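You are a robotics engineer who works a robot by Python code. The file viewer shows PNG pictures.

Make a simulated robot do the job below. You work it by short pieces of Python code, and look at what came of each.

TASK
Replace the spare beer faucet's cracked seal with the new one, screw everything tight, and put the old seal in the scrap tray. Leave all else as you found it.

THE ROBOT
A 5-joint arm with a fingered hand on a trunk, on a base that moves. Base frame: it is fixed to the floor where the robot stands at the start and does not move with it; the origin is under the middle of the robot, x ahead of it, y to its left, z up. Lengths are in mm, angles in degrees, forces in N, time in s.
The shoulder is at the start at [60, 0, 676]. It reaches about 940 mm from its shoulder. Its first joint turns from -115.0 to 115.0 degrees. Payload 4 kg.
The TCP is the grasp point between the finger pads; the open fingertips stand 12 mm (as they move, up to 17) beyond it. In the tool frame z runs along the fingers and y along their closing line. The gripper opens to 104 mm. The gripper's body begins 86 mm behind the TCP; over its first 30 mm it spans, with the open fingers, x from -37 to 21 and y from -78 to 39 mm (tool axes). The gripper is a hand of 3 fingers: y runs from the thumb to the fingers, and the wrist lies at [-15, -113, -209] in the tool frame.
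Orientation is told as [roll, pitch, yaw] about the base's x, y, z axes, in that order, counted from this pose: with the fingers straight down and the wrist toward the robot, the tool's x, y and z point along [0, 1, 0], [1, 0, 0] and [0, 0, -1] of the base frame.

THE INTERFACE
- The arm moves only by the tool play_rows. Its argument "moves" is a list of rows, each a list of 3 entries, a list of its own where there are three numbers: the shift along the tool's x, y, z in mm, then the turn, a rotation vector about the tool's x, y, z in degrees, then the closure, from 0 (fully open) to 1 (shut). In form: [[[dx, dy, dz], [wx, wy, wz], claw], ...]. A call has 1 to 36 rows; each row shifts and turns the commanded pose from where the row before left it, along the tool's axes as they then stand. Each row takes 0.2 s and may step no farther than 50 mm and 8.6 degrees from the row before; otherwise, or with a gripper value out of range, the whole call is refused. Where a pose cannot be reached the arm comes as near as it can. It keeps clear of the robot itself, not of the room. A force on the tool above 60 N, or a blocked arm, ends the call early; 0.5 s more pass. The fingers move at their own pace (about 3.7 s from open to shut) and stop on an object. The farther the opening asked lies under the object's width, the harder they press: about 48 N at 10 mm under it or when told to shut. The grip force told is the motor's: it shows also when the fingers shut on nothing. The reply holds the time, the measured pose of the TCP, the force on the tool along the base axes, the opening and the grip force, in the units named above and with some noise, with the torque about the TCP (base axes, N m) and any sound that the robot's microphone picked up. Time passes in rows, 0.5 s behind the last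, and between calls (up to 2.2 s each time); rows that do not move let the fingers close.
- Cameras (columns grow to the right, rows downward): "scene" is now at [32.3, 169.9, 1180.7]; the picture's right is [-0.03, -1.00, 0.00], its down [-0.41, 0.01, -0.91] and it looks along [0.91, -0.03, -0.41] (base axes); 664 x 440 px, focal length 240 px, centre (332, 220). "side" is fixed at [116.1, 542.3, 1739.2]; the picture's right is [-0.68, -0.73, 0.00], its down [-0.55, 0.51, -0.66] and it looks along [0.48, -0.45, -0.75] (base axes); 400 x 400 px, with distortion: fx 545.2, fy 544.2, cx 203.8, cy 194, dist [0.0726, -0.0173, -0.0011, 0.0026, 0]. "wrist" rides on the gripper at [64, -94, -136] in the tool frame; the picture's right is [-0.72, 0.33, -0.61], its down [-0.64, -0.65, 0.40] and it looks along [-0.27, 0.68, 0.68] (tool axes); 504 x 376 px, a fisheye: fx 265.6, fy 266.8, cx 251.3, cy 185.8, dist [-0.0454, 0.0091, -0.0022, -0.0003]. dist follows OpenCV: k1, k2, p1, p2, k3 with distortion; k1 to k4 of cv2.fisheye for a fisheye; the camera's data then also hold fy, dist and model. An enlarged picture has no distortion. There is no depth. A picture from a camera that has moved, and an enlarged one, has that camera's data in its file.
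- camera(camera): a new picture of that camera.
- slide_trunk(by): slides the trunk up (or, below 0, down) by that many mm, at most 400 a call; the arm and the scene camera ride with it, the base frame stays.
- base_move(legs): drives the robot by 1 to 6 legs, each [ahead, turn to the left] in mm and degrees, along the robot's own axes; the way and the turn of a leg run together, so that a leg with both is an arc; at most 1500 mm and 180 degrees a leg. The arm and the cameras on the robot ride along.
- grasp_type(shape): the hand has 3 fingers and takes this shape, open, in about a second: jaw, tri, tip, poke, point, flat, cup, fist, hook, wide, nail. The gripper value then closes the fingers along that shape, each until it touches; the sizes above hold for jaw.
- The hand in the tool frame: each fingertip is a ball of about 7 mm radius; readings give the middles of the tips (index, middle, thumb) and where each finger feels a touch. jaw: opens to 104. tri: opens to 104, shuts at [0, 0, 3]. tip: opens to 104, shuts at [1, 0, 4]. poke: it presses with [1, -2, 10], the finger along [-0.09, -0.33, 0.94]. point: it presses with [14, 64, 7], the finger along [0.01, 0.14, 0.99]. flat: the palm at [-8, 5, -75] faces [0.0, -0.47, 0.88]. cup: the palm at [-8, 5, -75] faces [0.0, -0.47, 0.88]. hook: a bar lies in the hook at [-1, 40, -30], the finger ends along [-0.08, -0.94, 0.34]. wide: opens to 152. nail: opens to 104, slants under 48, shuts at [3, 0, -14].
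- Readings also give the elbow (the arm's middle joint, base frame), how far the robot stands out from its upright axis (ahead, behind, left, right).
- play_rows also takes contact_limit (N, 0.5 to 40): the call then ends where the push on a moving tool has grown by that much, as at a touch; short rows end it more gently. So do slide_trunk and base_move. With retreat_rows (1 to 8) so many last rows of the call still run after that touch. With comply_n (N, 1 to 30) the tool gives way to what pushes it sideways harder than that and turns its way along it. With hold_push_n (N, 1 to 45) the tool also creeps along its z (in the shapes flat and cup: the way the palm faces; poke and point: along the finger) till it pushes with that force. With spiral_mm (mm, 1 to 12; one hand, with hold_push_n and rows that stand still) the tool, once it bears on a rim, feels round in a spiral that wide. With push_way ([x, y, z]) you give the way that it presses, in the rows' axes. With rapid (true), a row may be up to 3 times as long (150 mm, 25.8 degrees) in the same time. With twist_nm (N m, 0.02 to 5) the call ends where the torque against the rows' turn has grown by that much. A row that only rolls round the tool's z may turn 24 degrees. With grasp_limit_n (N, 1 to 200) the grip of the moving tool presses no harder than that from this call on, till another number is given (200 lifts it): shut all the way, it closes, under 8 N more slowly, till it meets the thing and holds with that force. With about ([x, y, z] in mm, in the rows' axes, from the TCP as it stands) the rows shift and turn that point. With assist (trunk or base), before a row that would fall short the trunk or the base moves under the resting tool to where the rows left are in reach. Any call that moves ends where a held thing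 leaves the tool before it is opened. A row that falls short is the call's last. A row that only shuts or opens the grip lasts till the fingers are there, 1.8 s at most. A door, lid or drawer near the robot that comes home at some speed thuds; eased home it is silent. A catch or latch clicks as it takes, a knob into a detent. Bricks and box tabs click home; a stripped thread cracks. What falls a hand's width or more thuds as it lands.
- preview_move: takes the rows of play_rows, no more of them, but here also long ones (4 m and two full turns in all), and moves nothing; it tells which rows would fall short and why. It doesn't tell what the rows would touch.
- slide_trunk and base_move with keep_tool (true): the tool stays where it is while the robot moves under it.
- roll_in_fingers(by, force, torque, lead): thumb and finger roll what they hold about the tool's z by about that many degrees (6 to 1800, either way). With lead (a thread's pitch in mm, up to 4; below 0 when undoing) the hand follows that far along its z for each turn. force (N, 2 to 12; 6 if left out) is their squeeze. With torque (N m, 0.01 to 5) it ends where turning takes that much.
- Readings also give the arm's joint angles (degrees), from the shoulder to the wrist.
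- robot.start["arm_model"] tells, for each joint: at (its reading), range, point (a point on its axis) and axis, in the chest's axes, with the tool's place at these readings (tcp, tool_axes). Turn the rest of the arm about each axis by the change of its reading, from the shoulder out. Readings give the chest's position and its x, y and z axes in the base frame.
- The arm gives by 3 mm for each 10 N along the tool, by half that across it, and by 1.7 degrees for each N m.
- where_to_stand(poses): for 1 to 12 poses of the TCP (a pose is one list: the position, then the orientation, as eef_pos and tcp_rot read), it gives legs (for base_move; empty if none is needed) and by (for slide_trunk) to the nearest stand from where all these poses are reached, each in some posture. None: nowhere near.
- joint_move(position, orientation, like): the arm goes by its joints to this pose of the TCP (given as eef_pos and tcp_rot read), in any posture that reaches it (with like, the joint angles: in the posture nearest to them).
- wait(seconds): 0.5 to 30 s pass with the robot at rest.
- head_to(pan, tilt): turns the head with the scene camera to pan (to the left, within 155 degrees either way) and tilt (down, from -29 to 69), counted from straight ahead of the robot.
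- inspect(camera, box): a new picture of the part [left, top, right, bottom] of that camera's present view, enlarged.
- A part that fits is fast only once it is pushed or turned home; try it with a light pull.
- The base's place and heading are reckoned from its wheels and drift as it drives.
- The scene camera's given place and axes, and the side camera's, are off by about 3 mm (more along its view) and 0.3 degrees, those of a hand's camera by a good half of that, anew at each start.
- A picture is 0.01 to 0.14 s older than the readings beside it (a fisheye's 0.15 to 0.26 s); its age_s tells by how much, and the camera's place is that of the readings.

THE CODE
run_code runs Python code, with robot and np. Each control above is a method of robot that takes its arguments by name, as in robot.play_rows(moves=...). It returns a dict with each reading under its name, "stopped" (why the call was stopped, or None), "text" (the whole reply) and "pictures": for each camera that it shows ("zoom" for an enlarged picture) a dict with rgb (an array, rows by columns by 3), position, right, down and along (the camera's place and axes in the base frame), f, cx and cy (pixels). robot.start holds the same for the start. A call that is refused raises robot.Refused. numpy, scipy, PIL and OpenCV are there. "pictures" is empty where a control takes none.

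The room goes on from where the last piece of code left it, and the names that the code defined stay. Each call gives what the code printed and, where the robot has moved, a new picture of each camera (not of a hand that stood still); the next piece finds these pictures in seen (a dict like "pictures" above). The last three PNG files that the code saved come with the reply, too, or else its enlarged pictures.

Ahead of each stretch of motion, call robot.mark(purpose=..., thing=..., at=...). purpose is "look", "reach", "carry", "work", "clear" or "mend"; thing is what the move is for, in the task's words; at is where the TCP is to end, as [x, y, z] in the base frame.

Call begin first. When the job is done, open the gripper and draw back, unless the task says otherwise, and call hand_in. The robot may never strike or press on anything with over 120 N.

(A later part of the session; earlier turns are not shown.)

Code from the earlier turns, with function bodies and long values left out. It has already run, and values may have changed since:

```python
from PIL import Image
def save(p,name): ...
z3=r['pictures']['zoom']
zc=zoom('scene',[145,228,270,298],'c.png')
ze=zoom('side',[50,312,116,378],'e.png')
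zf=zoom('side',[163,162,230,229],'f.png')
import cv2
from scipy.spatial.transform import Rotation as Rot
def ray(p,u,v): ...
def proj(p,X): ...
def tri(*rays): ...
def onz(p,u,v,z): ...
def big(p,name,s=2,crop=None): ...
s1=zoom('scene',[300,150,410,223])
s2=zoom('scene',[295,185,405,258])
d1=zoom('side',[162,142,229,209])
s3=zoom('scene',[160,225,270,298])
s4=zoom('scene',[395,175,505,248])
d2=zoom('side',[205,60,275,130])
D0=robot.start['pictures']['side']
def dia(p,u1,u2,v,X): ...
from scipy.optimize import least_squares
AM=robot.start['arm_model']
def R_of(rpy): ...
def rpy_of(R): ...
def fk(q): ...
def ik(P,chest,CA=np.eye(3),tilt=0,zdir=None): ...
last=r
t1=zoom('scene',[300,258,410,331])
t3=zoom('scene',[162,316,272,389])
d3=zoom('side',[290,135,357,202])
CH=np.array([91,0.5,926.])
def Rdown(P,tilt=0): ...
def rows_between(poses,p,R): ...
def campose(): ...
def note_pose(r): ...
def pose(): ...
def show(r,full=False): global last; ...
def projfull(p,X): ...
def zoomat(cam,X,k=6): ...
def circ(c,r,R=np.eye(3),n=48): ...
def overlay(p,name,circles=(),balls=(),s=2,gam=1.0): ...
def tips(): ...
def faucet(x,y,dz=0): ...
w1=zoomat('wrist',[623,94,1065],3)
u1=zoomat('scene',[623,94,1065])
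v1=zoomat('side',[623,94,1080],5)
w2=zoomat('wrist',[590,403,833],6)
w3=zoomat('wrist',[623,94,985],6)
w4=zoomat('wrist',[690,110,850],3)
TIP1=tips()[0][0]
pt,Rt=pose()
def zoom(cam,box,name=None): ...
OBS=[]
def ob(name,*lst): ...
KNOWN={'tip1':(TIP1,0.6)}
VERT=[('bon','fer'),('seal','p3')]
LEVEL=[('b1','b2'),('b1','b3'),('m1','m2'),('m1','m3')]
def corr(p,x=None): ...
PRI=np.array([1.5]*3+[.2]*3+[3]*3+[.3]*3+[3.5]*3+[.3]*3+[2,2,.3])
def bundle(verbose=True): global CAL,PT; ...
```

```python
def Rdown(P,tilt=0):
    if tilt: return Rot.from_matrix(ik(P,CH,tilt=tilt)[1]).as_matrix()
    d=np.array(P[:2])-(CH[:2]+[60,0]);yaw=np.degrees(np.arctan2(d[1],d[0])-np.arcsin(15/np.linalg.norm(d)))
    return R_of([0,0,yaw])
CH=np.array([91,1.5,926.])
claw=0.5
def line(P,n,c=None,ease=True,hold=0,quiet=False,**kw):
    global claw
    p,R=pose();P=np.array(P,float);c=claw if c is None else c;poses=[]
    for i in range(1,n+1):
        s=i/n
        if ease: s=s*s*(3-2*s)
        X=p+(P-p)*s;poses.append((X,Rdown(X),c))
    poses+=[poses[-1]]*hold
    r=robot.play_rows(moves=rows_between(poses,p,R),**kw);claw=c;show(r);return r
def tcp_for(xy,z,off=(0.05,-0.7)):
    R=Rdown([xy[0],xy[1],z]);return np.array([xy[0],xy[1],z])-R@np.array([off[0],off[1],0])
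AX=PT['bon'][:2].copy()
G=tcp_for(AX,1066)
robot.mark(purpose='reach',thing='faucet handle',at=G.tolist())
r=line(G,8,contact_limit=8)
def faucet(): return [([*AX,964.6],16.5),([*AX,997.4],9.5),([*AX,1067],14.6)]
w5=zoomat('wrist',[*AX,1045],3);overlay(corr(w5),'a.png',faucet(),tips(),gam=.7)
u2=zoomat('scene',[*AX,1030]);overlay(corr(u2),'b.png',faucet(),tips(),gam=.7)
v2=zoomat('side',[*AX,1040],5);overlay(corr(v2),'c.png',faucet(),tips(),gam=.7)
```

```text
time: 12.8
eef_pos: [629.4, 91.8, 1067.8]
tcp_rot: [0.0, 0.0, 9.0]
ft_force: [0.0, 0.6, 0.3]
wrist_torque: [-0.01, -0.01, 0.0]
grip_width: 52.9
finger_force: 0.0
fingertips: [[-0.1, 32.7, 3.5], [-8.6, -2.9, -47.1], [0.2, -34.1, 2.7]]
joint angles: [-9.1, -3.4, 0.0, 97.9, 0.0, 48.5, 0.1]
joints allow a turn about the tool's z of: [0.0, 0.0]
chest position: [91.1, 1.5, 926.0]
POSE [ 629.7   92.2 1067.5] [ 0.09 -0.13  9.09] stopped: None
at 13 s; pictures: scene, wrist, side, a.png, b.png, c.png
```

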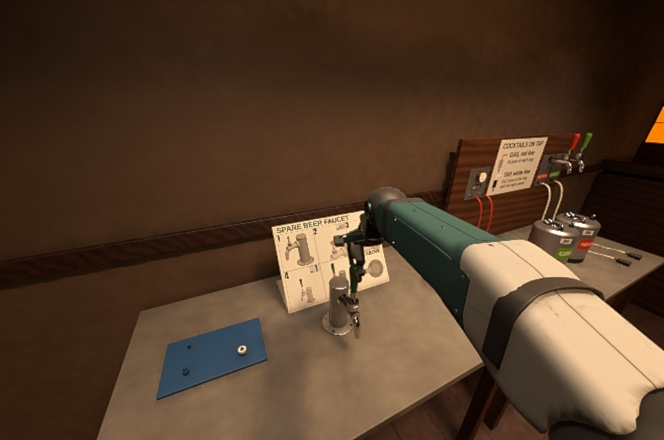

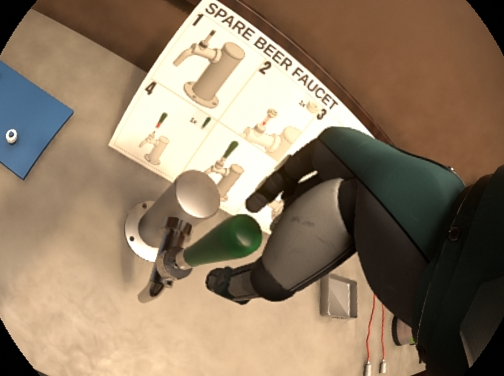

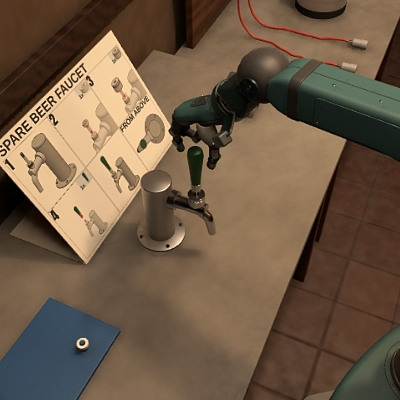

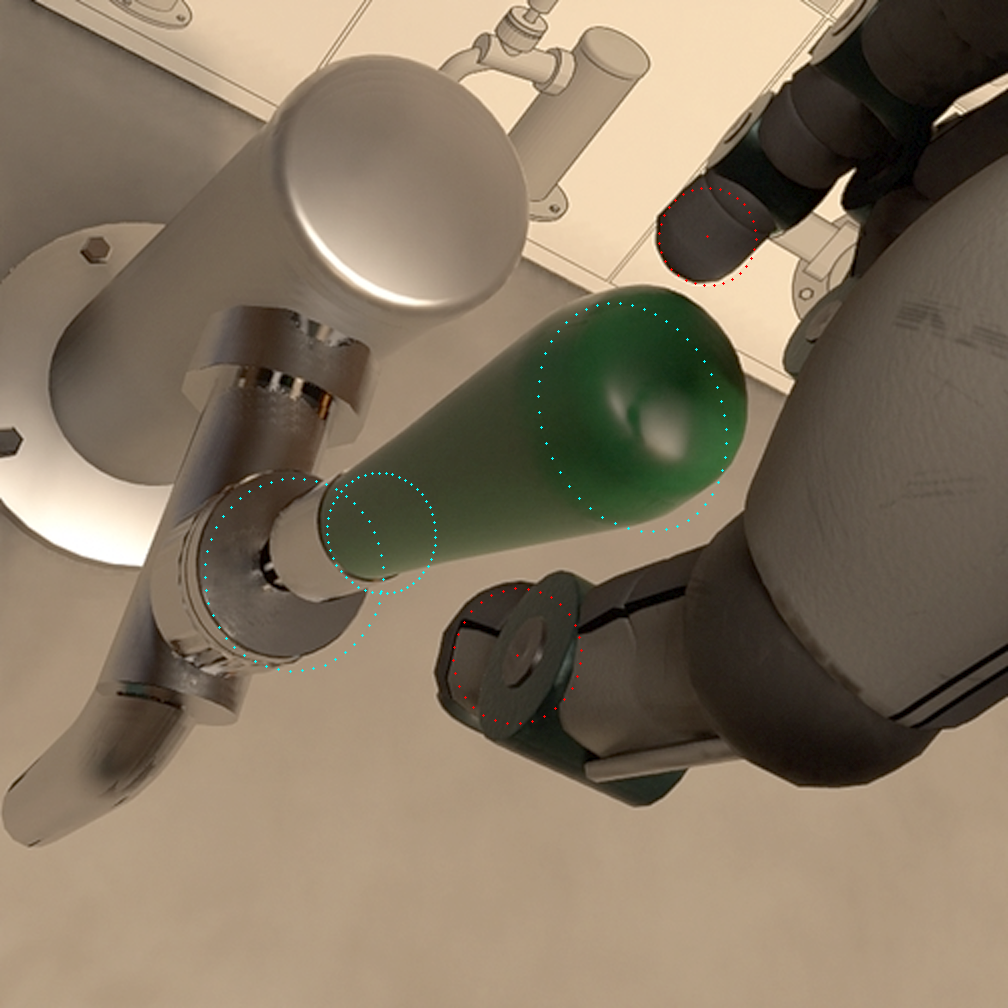

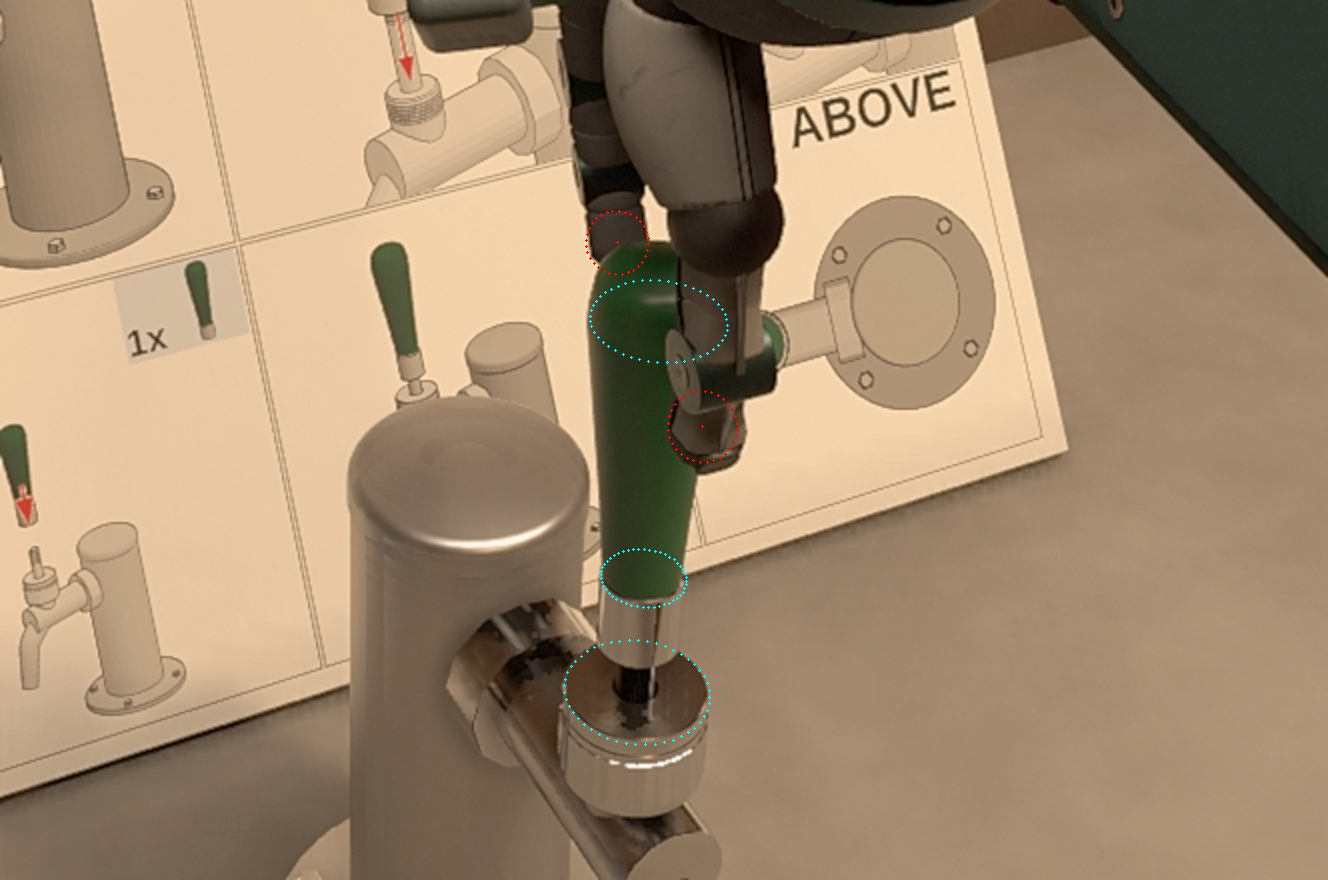

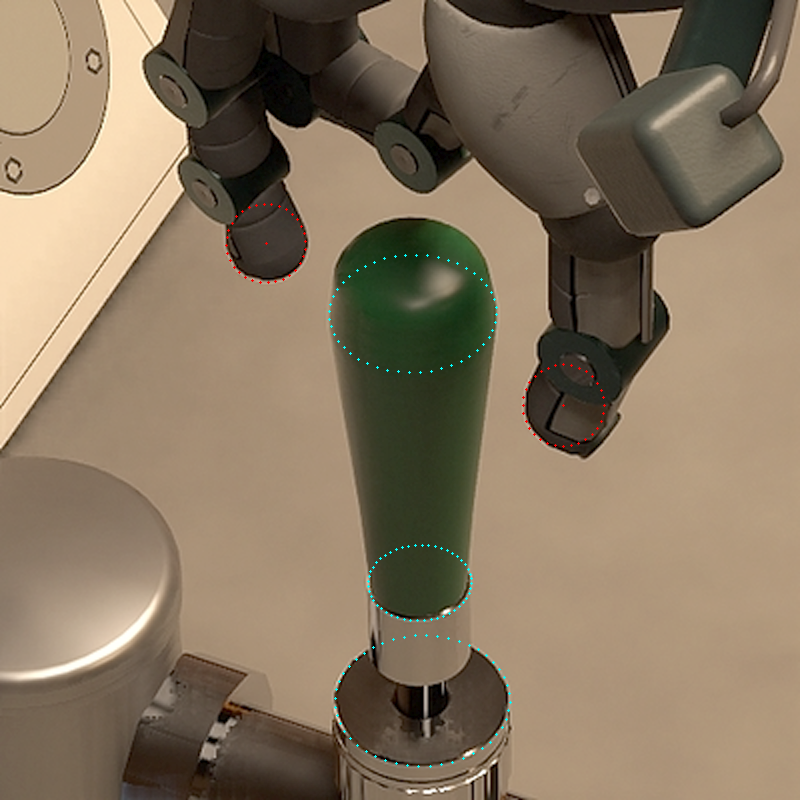

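```python
print(pose()[0],rpy_of(pose()[1]))
w6=zoomat('wrist',[*AX,1045],3);overlay(corr(w6),'a.png',faucet(),tips(),gam=.7)
print(w5['position'],w6['position'],w5['age_s'],w6['age_s'],w5['f'],w1['position'],w3['position'],w1['pt'])
overlay(corr(w1),'b.png',faucet(),[(TIP1,7)],gam=.7)
w7=zoomat('wrist',[*AX,975],4);overlay(corr(w7),'c.png',faucet()+[(PT['b1'],1),(PT['b3'],1)],tips(),gam=.7)
```

```text
[ 629.6850021    92.24962766 1067.54440859] [ 0.08995562 -0.12521658  9.0871347 ]
[ 526.   139.7 1202.8] [ 526.   139.7 1202.8] 0.253 0.253 689.3 [ 520.   141.7 1245.7] [ 520.   141.7 1245.7] [ 623.84256483   94.77732986 1110.30209801]
at 13 s; pictures: a.png, b.png, c.png
```

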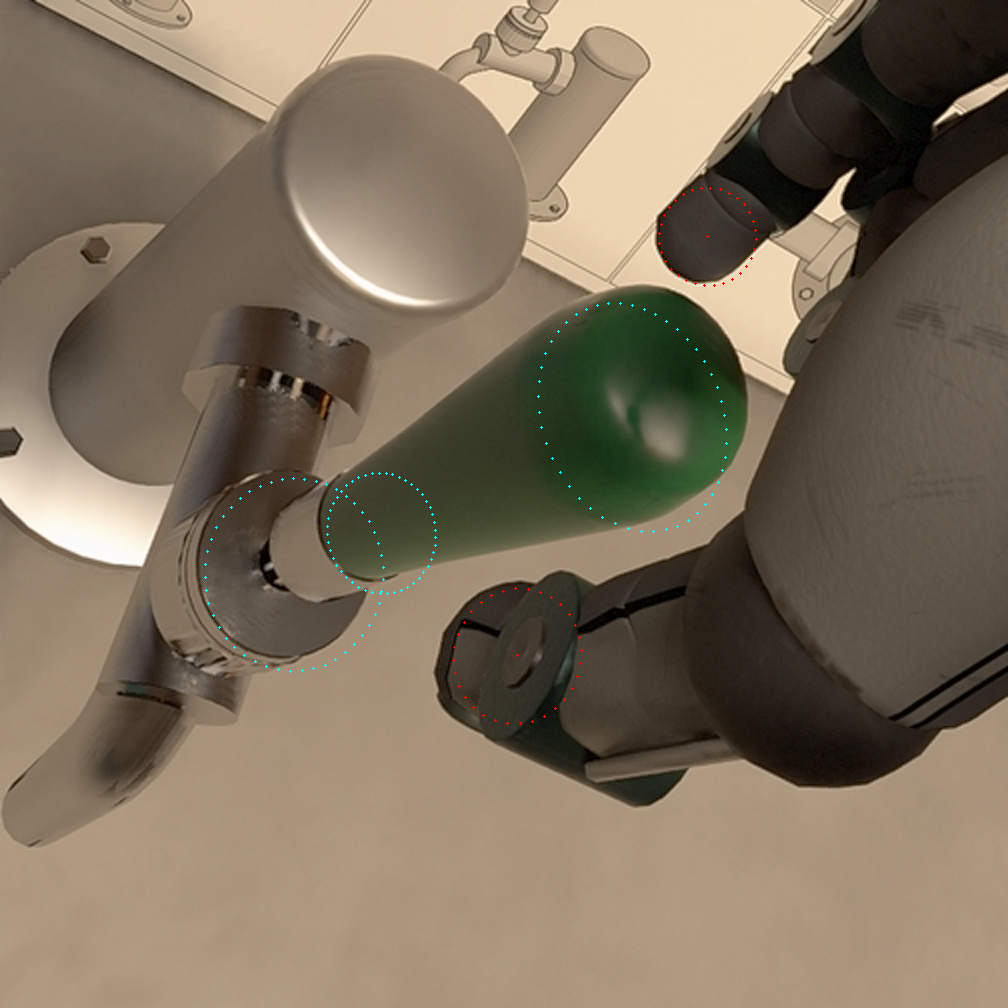

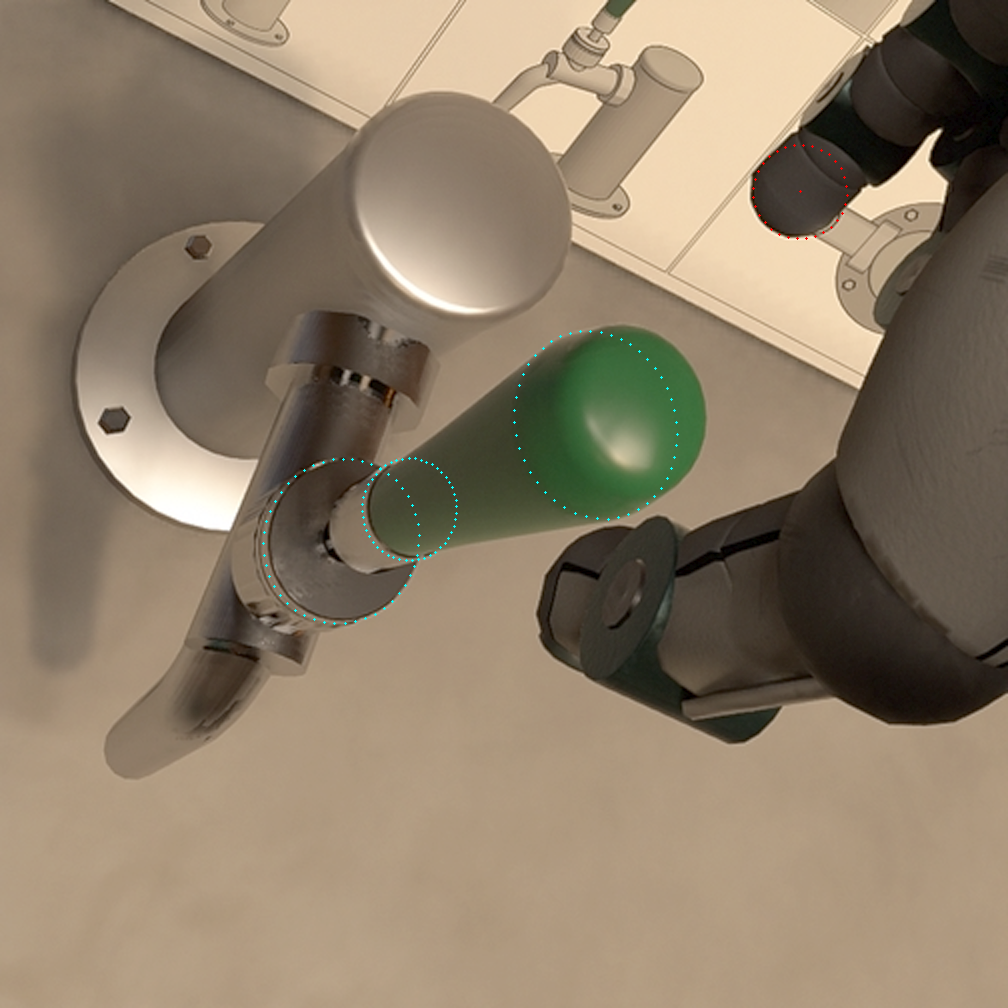

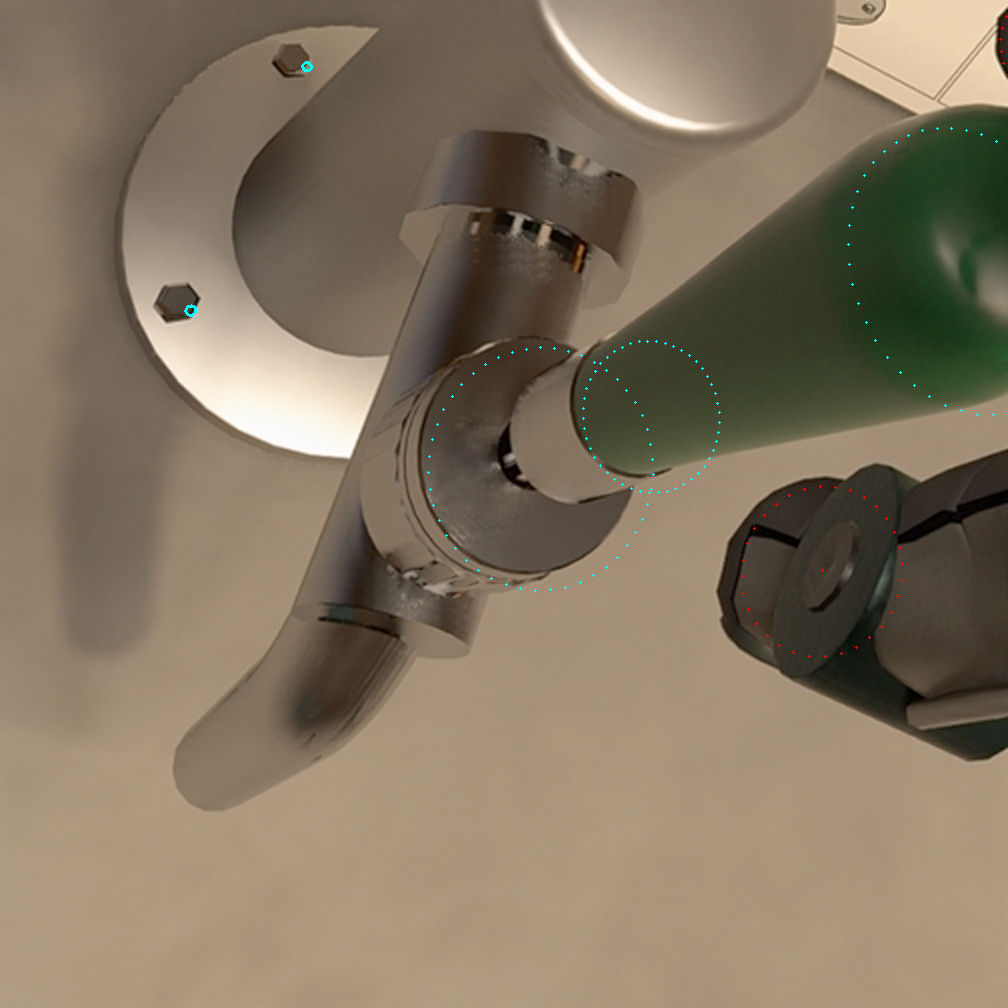

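```python
r=robot.wait(seconds=0.6);show(r)
w8=zoomat('wrist',[*AX,975],4);overlay(corr(w8),'a.png',faucet()+[(PT['b1'],1),(PT['b3'],1)],tips(),gam=.7)
w9=zoomat('wrist',PT['seal'],6);overlay(corr(w9),'b.png',[(PT['seal'],10.5),(PT['m1'],1),(PT['m2'],1)],gam=.7)
v3=zoomat('side',[*AX,1060],6);overlay(corr(v3),'c.png',faucet(),tips(),gam=.7)
```

```text
time: 13.4
eef_pos: [629.4, 91.8, 1067.9]
tcp_rot: [0.0, 0.0, 9.0]
ft_force: [0.6, -1.2, 0.3]
mean force: [-0.09, -0.21, -0.08]
wrist_torque: [-0.01, 0.0, -0.01]
grip_width: 52.9
finger_force: 0.0
fingertips: [[-0.1, 32.7, 3.5], [-8.6, -2.9, -47.1], [0.2, -34.1, 2.7]]
joint angles: [-9.1, -3.4, 0.0, 97.9, 0.0, 48.5, 0.1]
chest position: [91.1, 1.5, 926.0]
POSE [ 629.6   92.2 1067.7] [ 0.08 -0.1   9.08] stopped: None
at 13 s; pictures: scene, wrist, side, a.png, b.png, c.png
```

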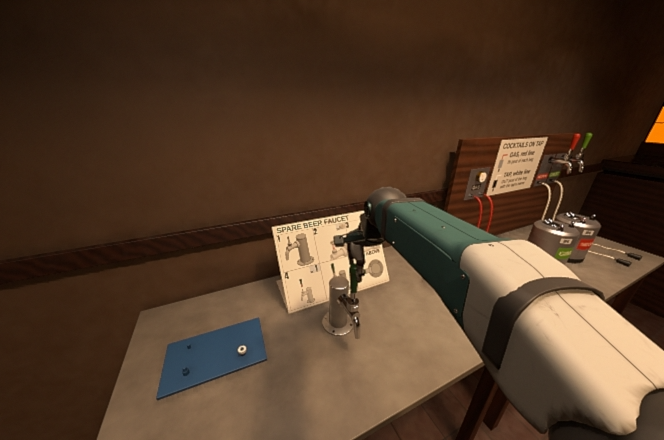

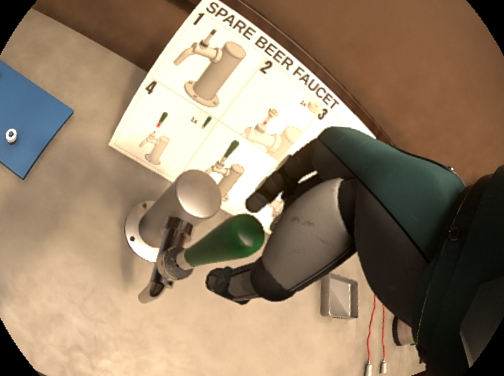

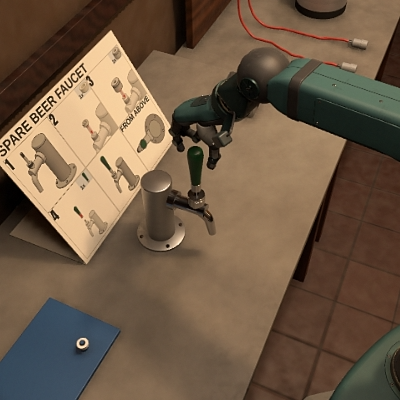

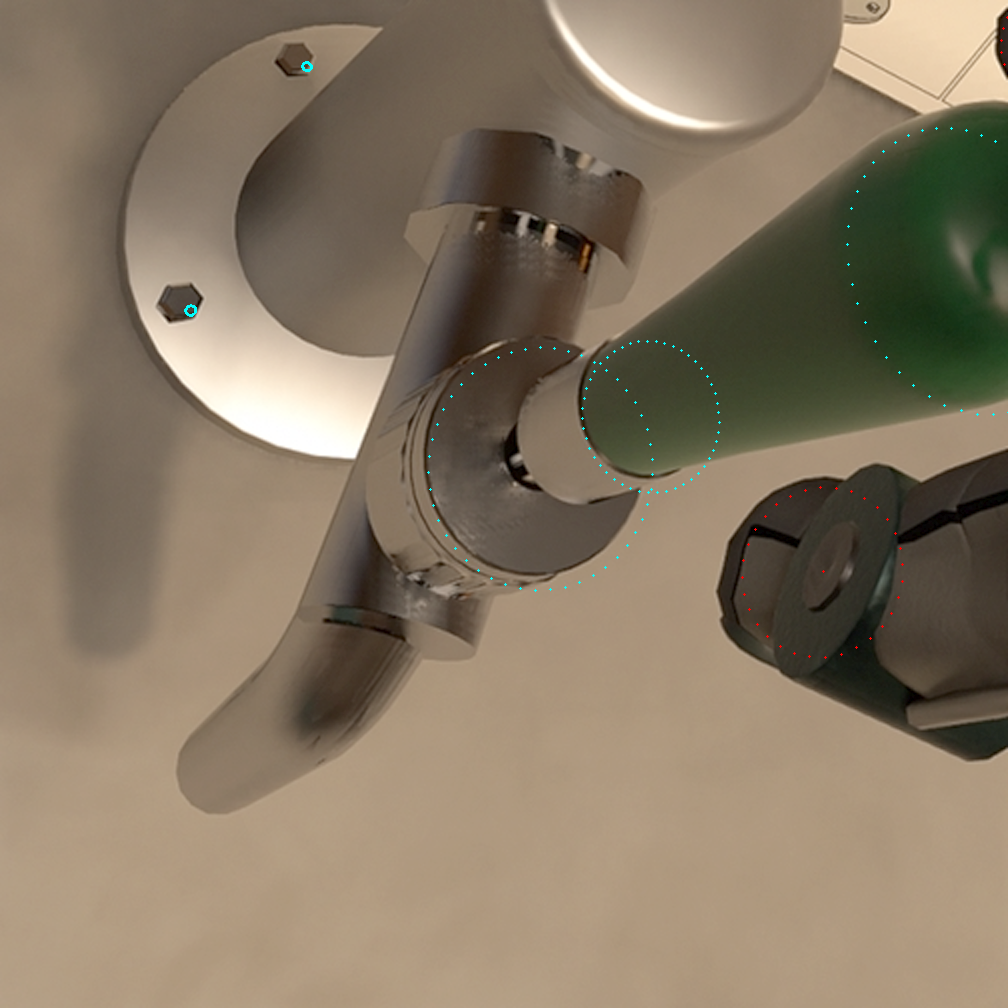

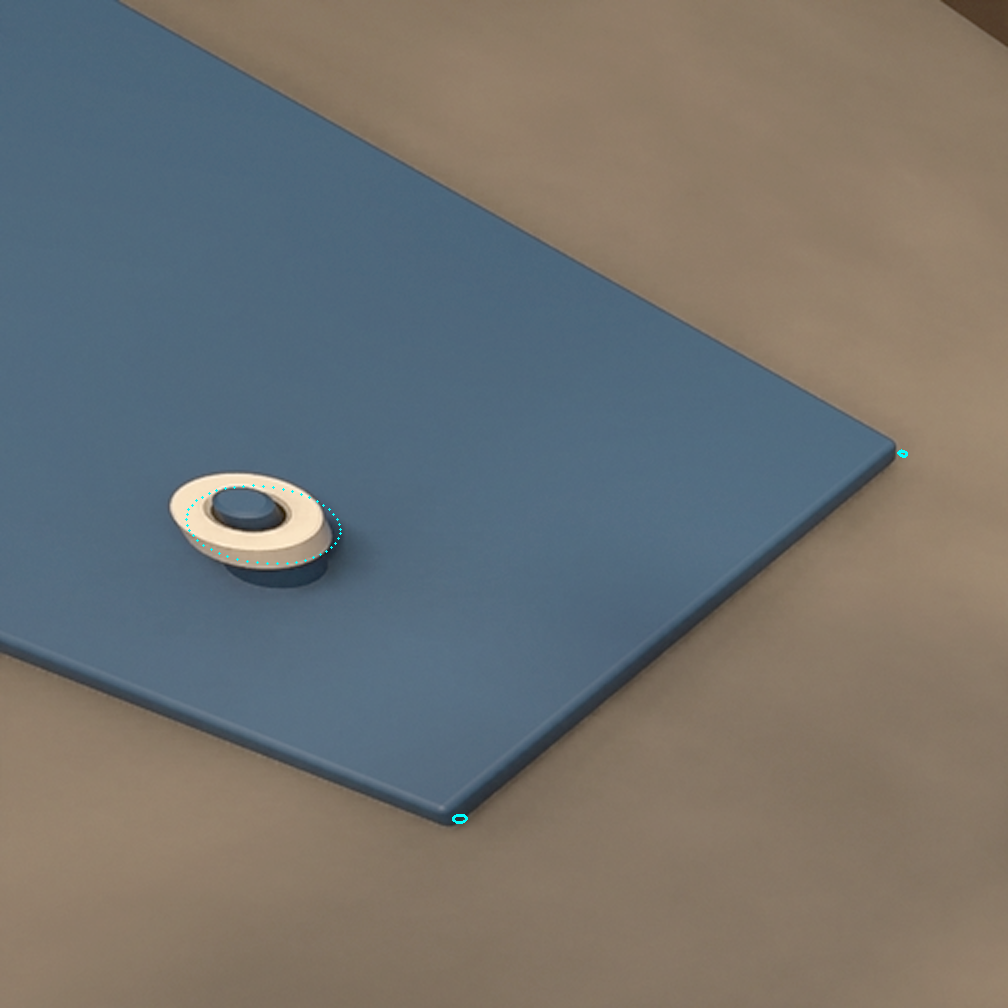

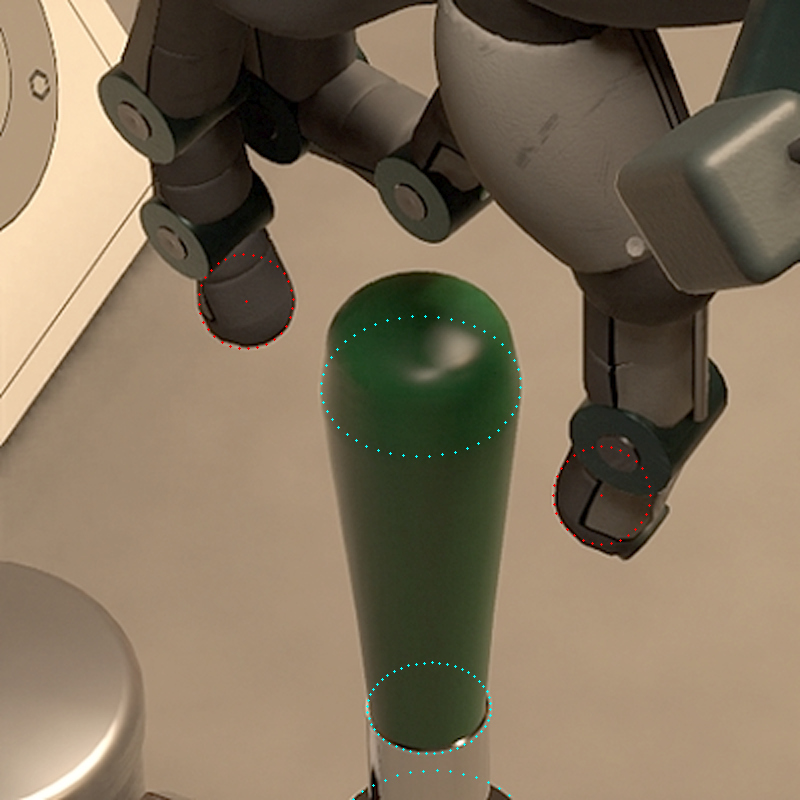

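```python
OBS[:]=[o for o in OBS if not any(o[1] is w for w in (w2,w3,w4))]
ob('b1',(w8,183,301));ob('b3',(w8,297,58));ob('bon',(w8,536,455));ob('fer',(w8,648,404,2))
ob('seal',(w9,247,512));ob('p3',(w9,242,503));ob('m1',(w9,893,444,1.5));ob('m2',(w9,444,809,1.5))
TIP2=tips()[0][0];KNOWN['tip2']=(TIP2,.6);ob('tip2',(v3,246,300,1.5));KNOWN['tip1']=(TIP1,.7)
bundle();AX=PT['bon'][:2].copy()
w10=zoomat('wrist',[*AX,1045],3);overlay(corr(w10),'a.png',faucet(),tips(),gam=.7)
p,R=pose();print(R.T@(np.r_[AX,p[2]]-p))
```

```text
cost 23.4 dof 64 cal [ 0.17 -0.81 -0.34  0.04  0.   -0.08  6.26  0.04  1.62 -0.4   0.1   0.05
  1.45 -1.31 -1.37  0.2  -0.39 -0.15  0.12  0.29 -0.04]
b1 [667.2 142.7 808.2] [1.2 0.9 1.5]
b2 [691.6  85.5 808.2] [1.3 1.  1.5]
b3 [724.2 167.1 808.2] [1.3 0.9 1.5]
bon [628.6  93.1 964.9] [0.9 0.7 1.1]
fer [628.6  92.9 997.8] [0.9 0.7 1. ]
m1 [728.5 389.1 808.9] [1.6 1.2 1.6]
m2 [582.2 331.7 808.9] [1.3 1.  1.6]
m3 [633.7 629.5 808.9] [2.  1.8 1.6]
p1 [621.5 561.8 821.6] [2.1 1.6 2. ]
p2 [545.  531.3 832.4] [1.9 1.5 1.9]
p3 [596.4 400.8 832.6] [1.3 1.  1.5]
seal [596.4 400.8 829. ] [1.3 1.  1.5]
tip1 [ 655.8  100.  1106.7] [0.6 0.5 0.6]
tip2 [ 662.    97.4 1064.2] [0.5 0.5 0.5]
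tr0 [ 830.4 -283.2  829.9] [5.7 4.8 4.8]
tr1 [ 925.5 -238.6  829.3] [6.3 4.7 5. ]
tr2 [ 981.1 -355.5  831.4] [7.1 5.9 5.4]
tr3 [ 889.7 -404.1  830. ] [6.5 6.1 5.2]
[('fer', 'scene', array([ 0.2, -1.8]))]
[ 1.02057955e+00 -8.74206887e-01 -1.43886466e-04]
at 13 s; pictures: a.png
```

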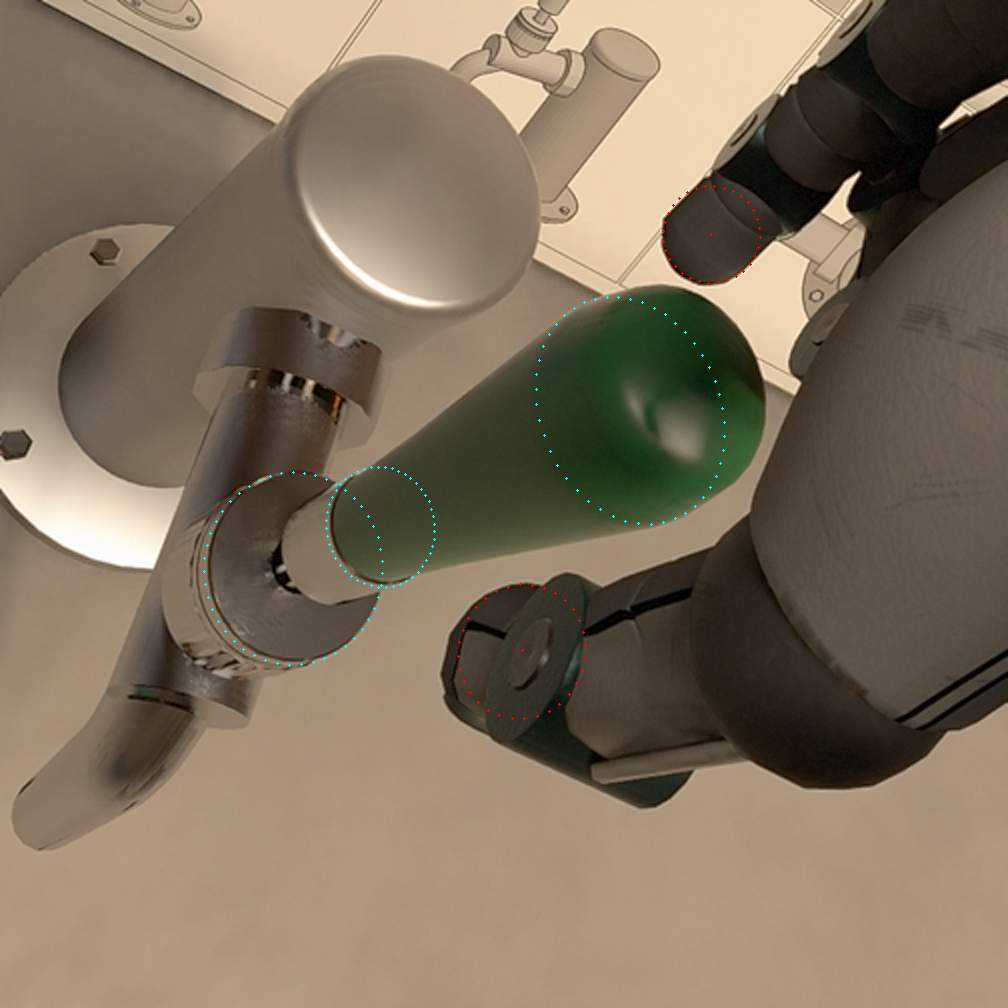

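```python
robot.mark(purpose='reach',thing='faucet handle',at=[629.4,92.9,1067])
Z=[0,0,0]
r=robot.play_rows(moves=[[[0.7,0,0.5],Z,1.0]]+[[Z,Z,1.0]]*8,grasp_limit_n=8);claw=1.0;show(r)
u3=zoomat('scene',[*AX,1020]);overlay(corr(u3),'b.png',faucet(),tips(),gam=.7)
```

```text
time: 16.8
eef_pos: [629.1, 92.1, 1067.5]
tcp_rot: [0.0, 0.0, 9.0]
ft_force: [2.8, 1.1, -1.4]
mean force: [2.41, 0.18, 0.13]
wrist_torque: [0.0, -0.02, -0.02]
grip_width: 22.9
finger_force: 7.9
fingertips: [[-0.2, 18.8, 2.9], [-9.8, -2.8, -57.5], [-0.2, -20.3, 3.0]]
touch: [[0.2, 14.5, 4.0], -, [1.5, -15.1, 2.2]]
joint angles: [-9.1, -3.5, 0.0, 98.0, 0.0, 48.4, 0.1]
joints allow a turn about the tool's z of: [0.0, 0.0]
chest position: [91.4, 1.5, 926.0]
POSE [ 629.3   92.4 1067.4] [ 0.08 -0.12  9.08] stopped: None
at 17 s; pictures: scene, wrist, side, b.png
```

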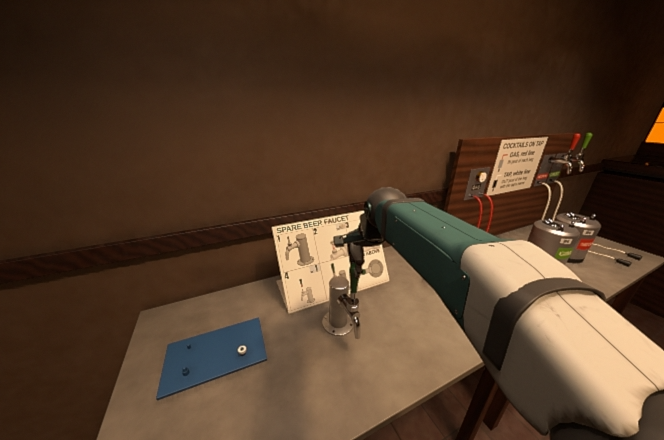

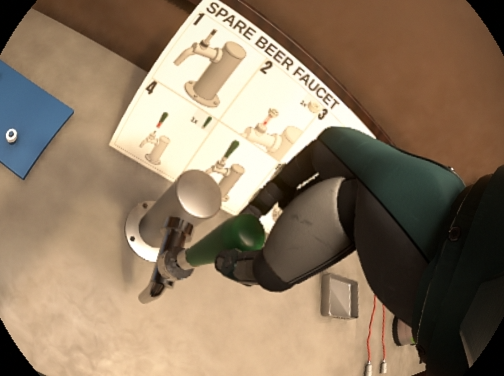

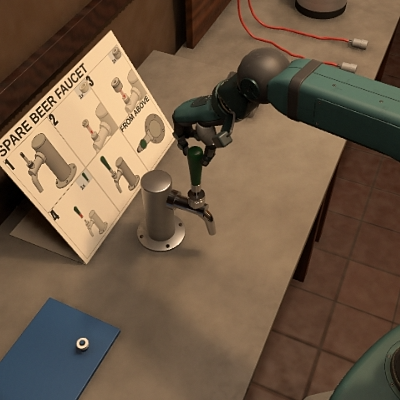

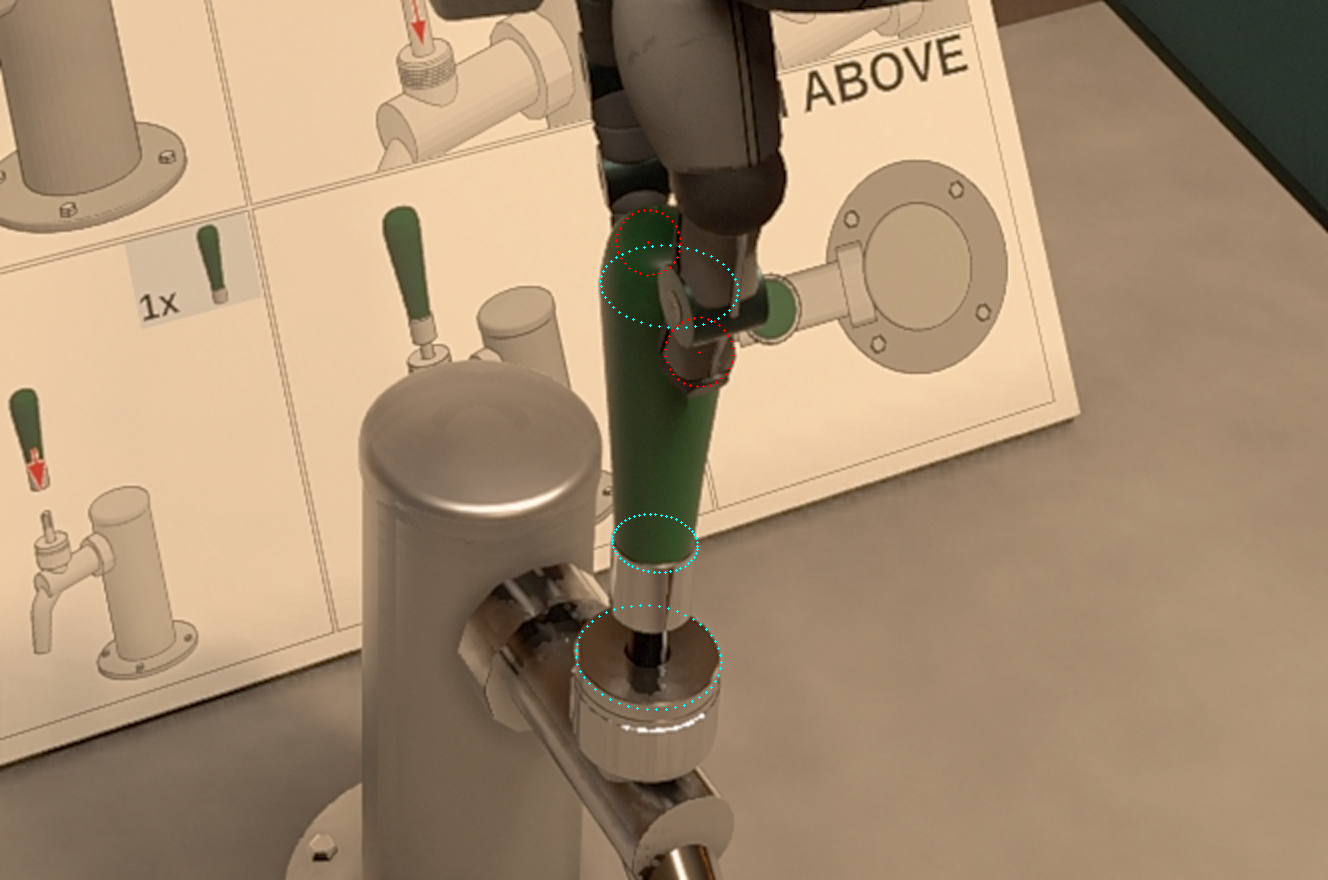

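```python
robot.mark(purpose='work',thing='faucet handle',at=[629.3,92.4,1069])
H0=pose()[0].copy()
r=robot.roll_in_fingers(by=-360,force=8,lead=-1.6);show(r)
d4=zoom('side',[162,142,229,209])
Image.fromarray(np.hstack([d1['rgb'],d4['rgb']])).resize((1600,800),Image.LANCZOS).save('a.png')
```

```text
time: 18.0
eef_pos: [629.4, 92.2, 1067.5]
tcp_rot: [0.0, 0.0, 9.0]
ft_force: [1.3, 0.0, -0.1]
mean force: [1.76, 0.28, -0.08]
wrist_torque: [-0.03, -0.02, 0.0]
grip_width: 22.8
finger_force: 8.2
fingertips: [[1.6, 19.3, 3.7], [-9.8, -2.8, -57.5], [-0.2, -20.3, 3.0]]
touch: [[-0.2, 14.1, 4.3], -, [1.0, -14.8, 1.7]]
joint angles: [-9.1, -3.4, 0.0, 98.0, 0.0, 48.4, 0.1]
chest position: [91.2, 1.5, 926.0]
fingers rolled: 0.0
strokes: 0
stopped: the wrist has no room to roll
POSE [ 629.6   92.4 1067.4] [ 0.07 -0.1   9.06] stopped: the wrist has no room to roll
at 18 s; pictures: scene, wrist, side, a.png
```

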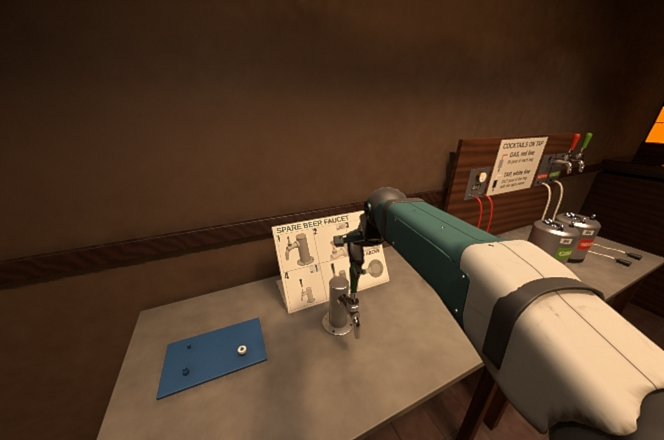

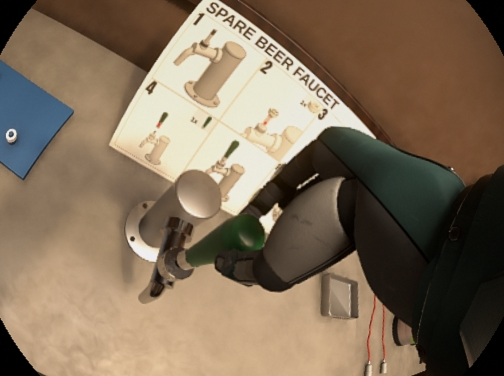

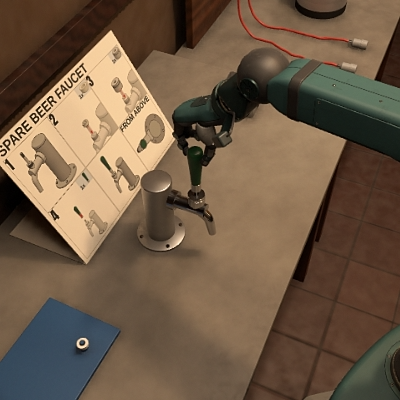

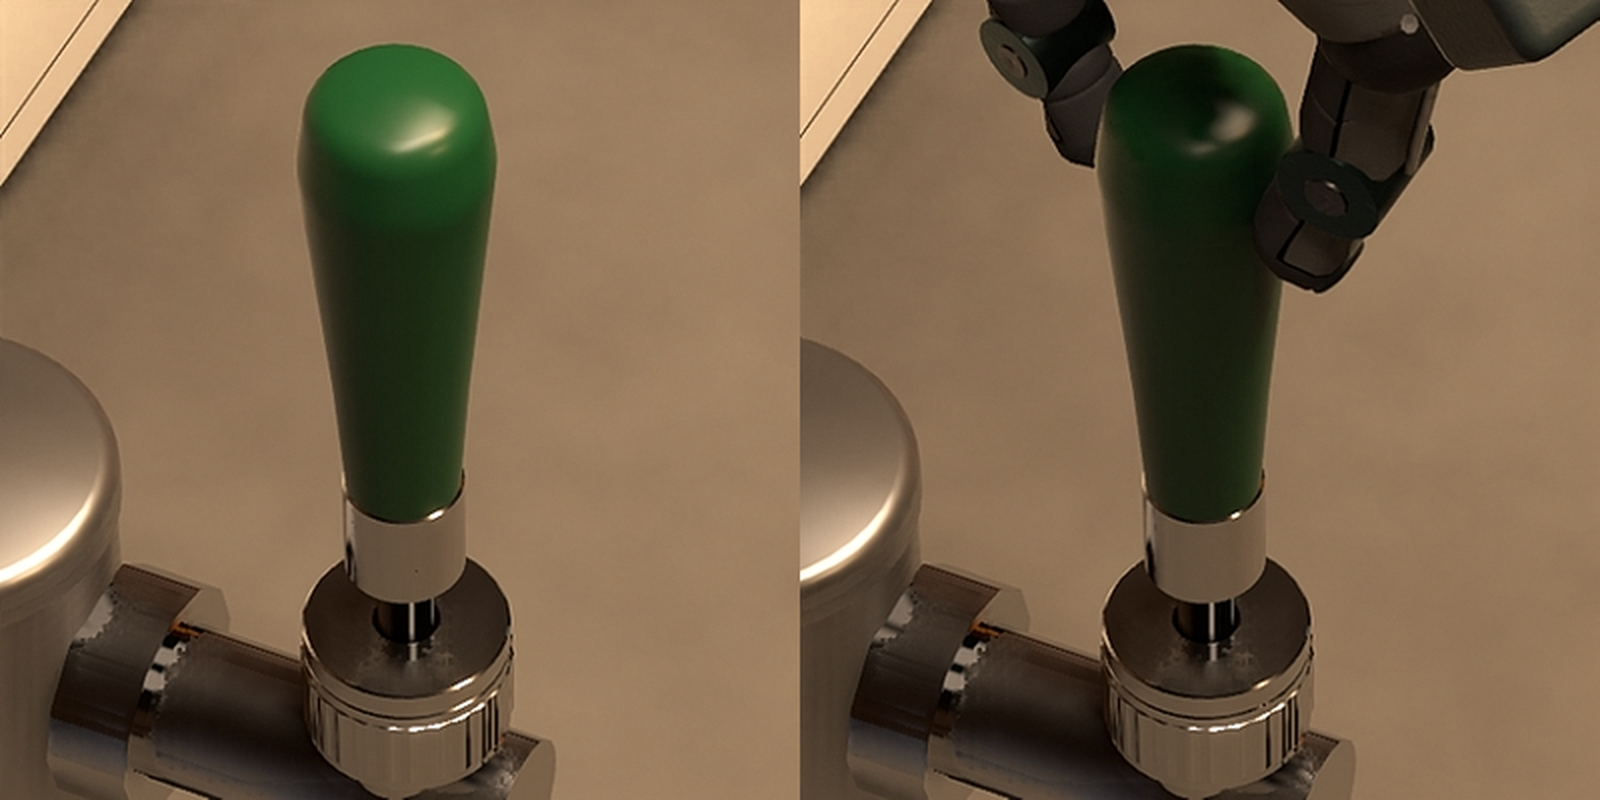

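```python
robot.mark(purpose='work',thing='faucet handle',at=[629.3,92.4,1067.5])
try:
    r=robot.roll_in_fingers(by=-90,force=12);show(r)
except robot.Refused as e: print('refused',e)
```

```text
time: 23.0
eef_pos: [629.1, 92.1, 1067.4]
tcp_rot: [0.0, 0.0, 9.0]
ft_force: [0.7, -0.3, -0.4]
wrist_torque: [0.01, -0.01, 0.0]
grip_width: 22.9
finger_force: 0.1
fingertips: [[9.1, 21.0, 5.1], [-8.2, -3.6, -51.5], [-8.3, -21.9, 3.9]]
joint angles: [-9.1, -3.4, 0.0, 98.0, 0.0, 48.5, 0.1]
chest position: [91.1, 1.5, 926.0]
fingers rolled: -58.0
strokes: 2
stopped: it turns too hard, or the strokes slip, at about 0.18 N m
POSE [ 629.3   92.3 1067.3] [ 0.07 -0.06  9.06] stopped: it turns too hard, or the strokes slip, at about 0.18 N m
at 23 s; pictures: scene, wrist, side
```

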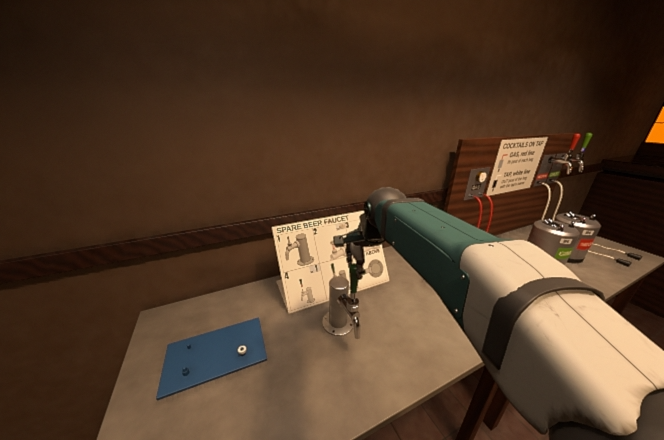

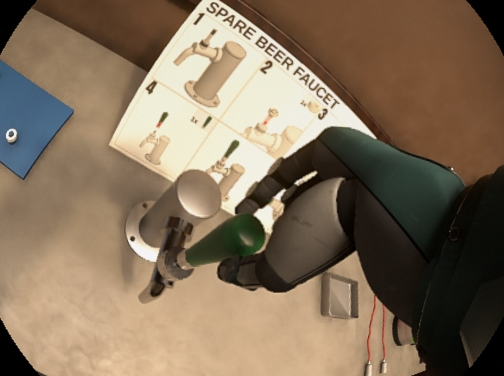

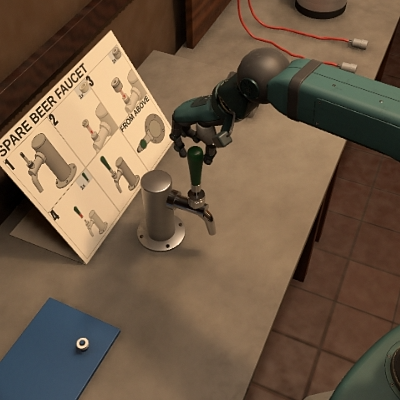

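```python
d5=zoom('side',[162,142,229,209])
Image.fromarray(np.hstack([d4['rgb'][200:400,120:290],d5['rgb'][200:400,120:290]])).resize((1360,800),Image.LANCZOS).save('a.png')
w11=zoomat('wrist',[*AX,975],4)
Image.fromarray(np.hstack([w8['rgb'][120:330,170:400],w11['rgb'][120:330,170:400]])).resize((1380,630),Image.LANCZOS).save('b.png')
AT=np.array(AM['tool_axes'])@np.array(AM['axis'][6]);AT/=np.linalg.norm(AT);print(AT)
print([ (np.array(AM['tool_axes'])@(np.array(AM['point'][i])-AM['tcp'])).round(1) for i in (5,6)])
```

```text
[-1.43207476e-05  6.01803875e-01  7.98643910e-01]
[array([ -15. , -113.5, -209.2]), array([ -15. ,  -71.3, -153.3])]
at 23 s; pictures: a.png, b.png
```

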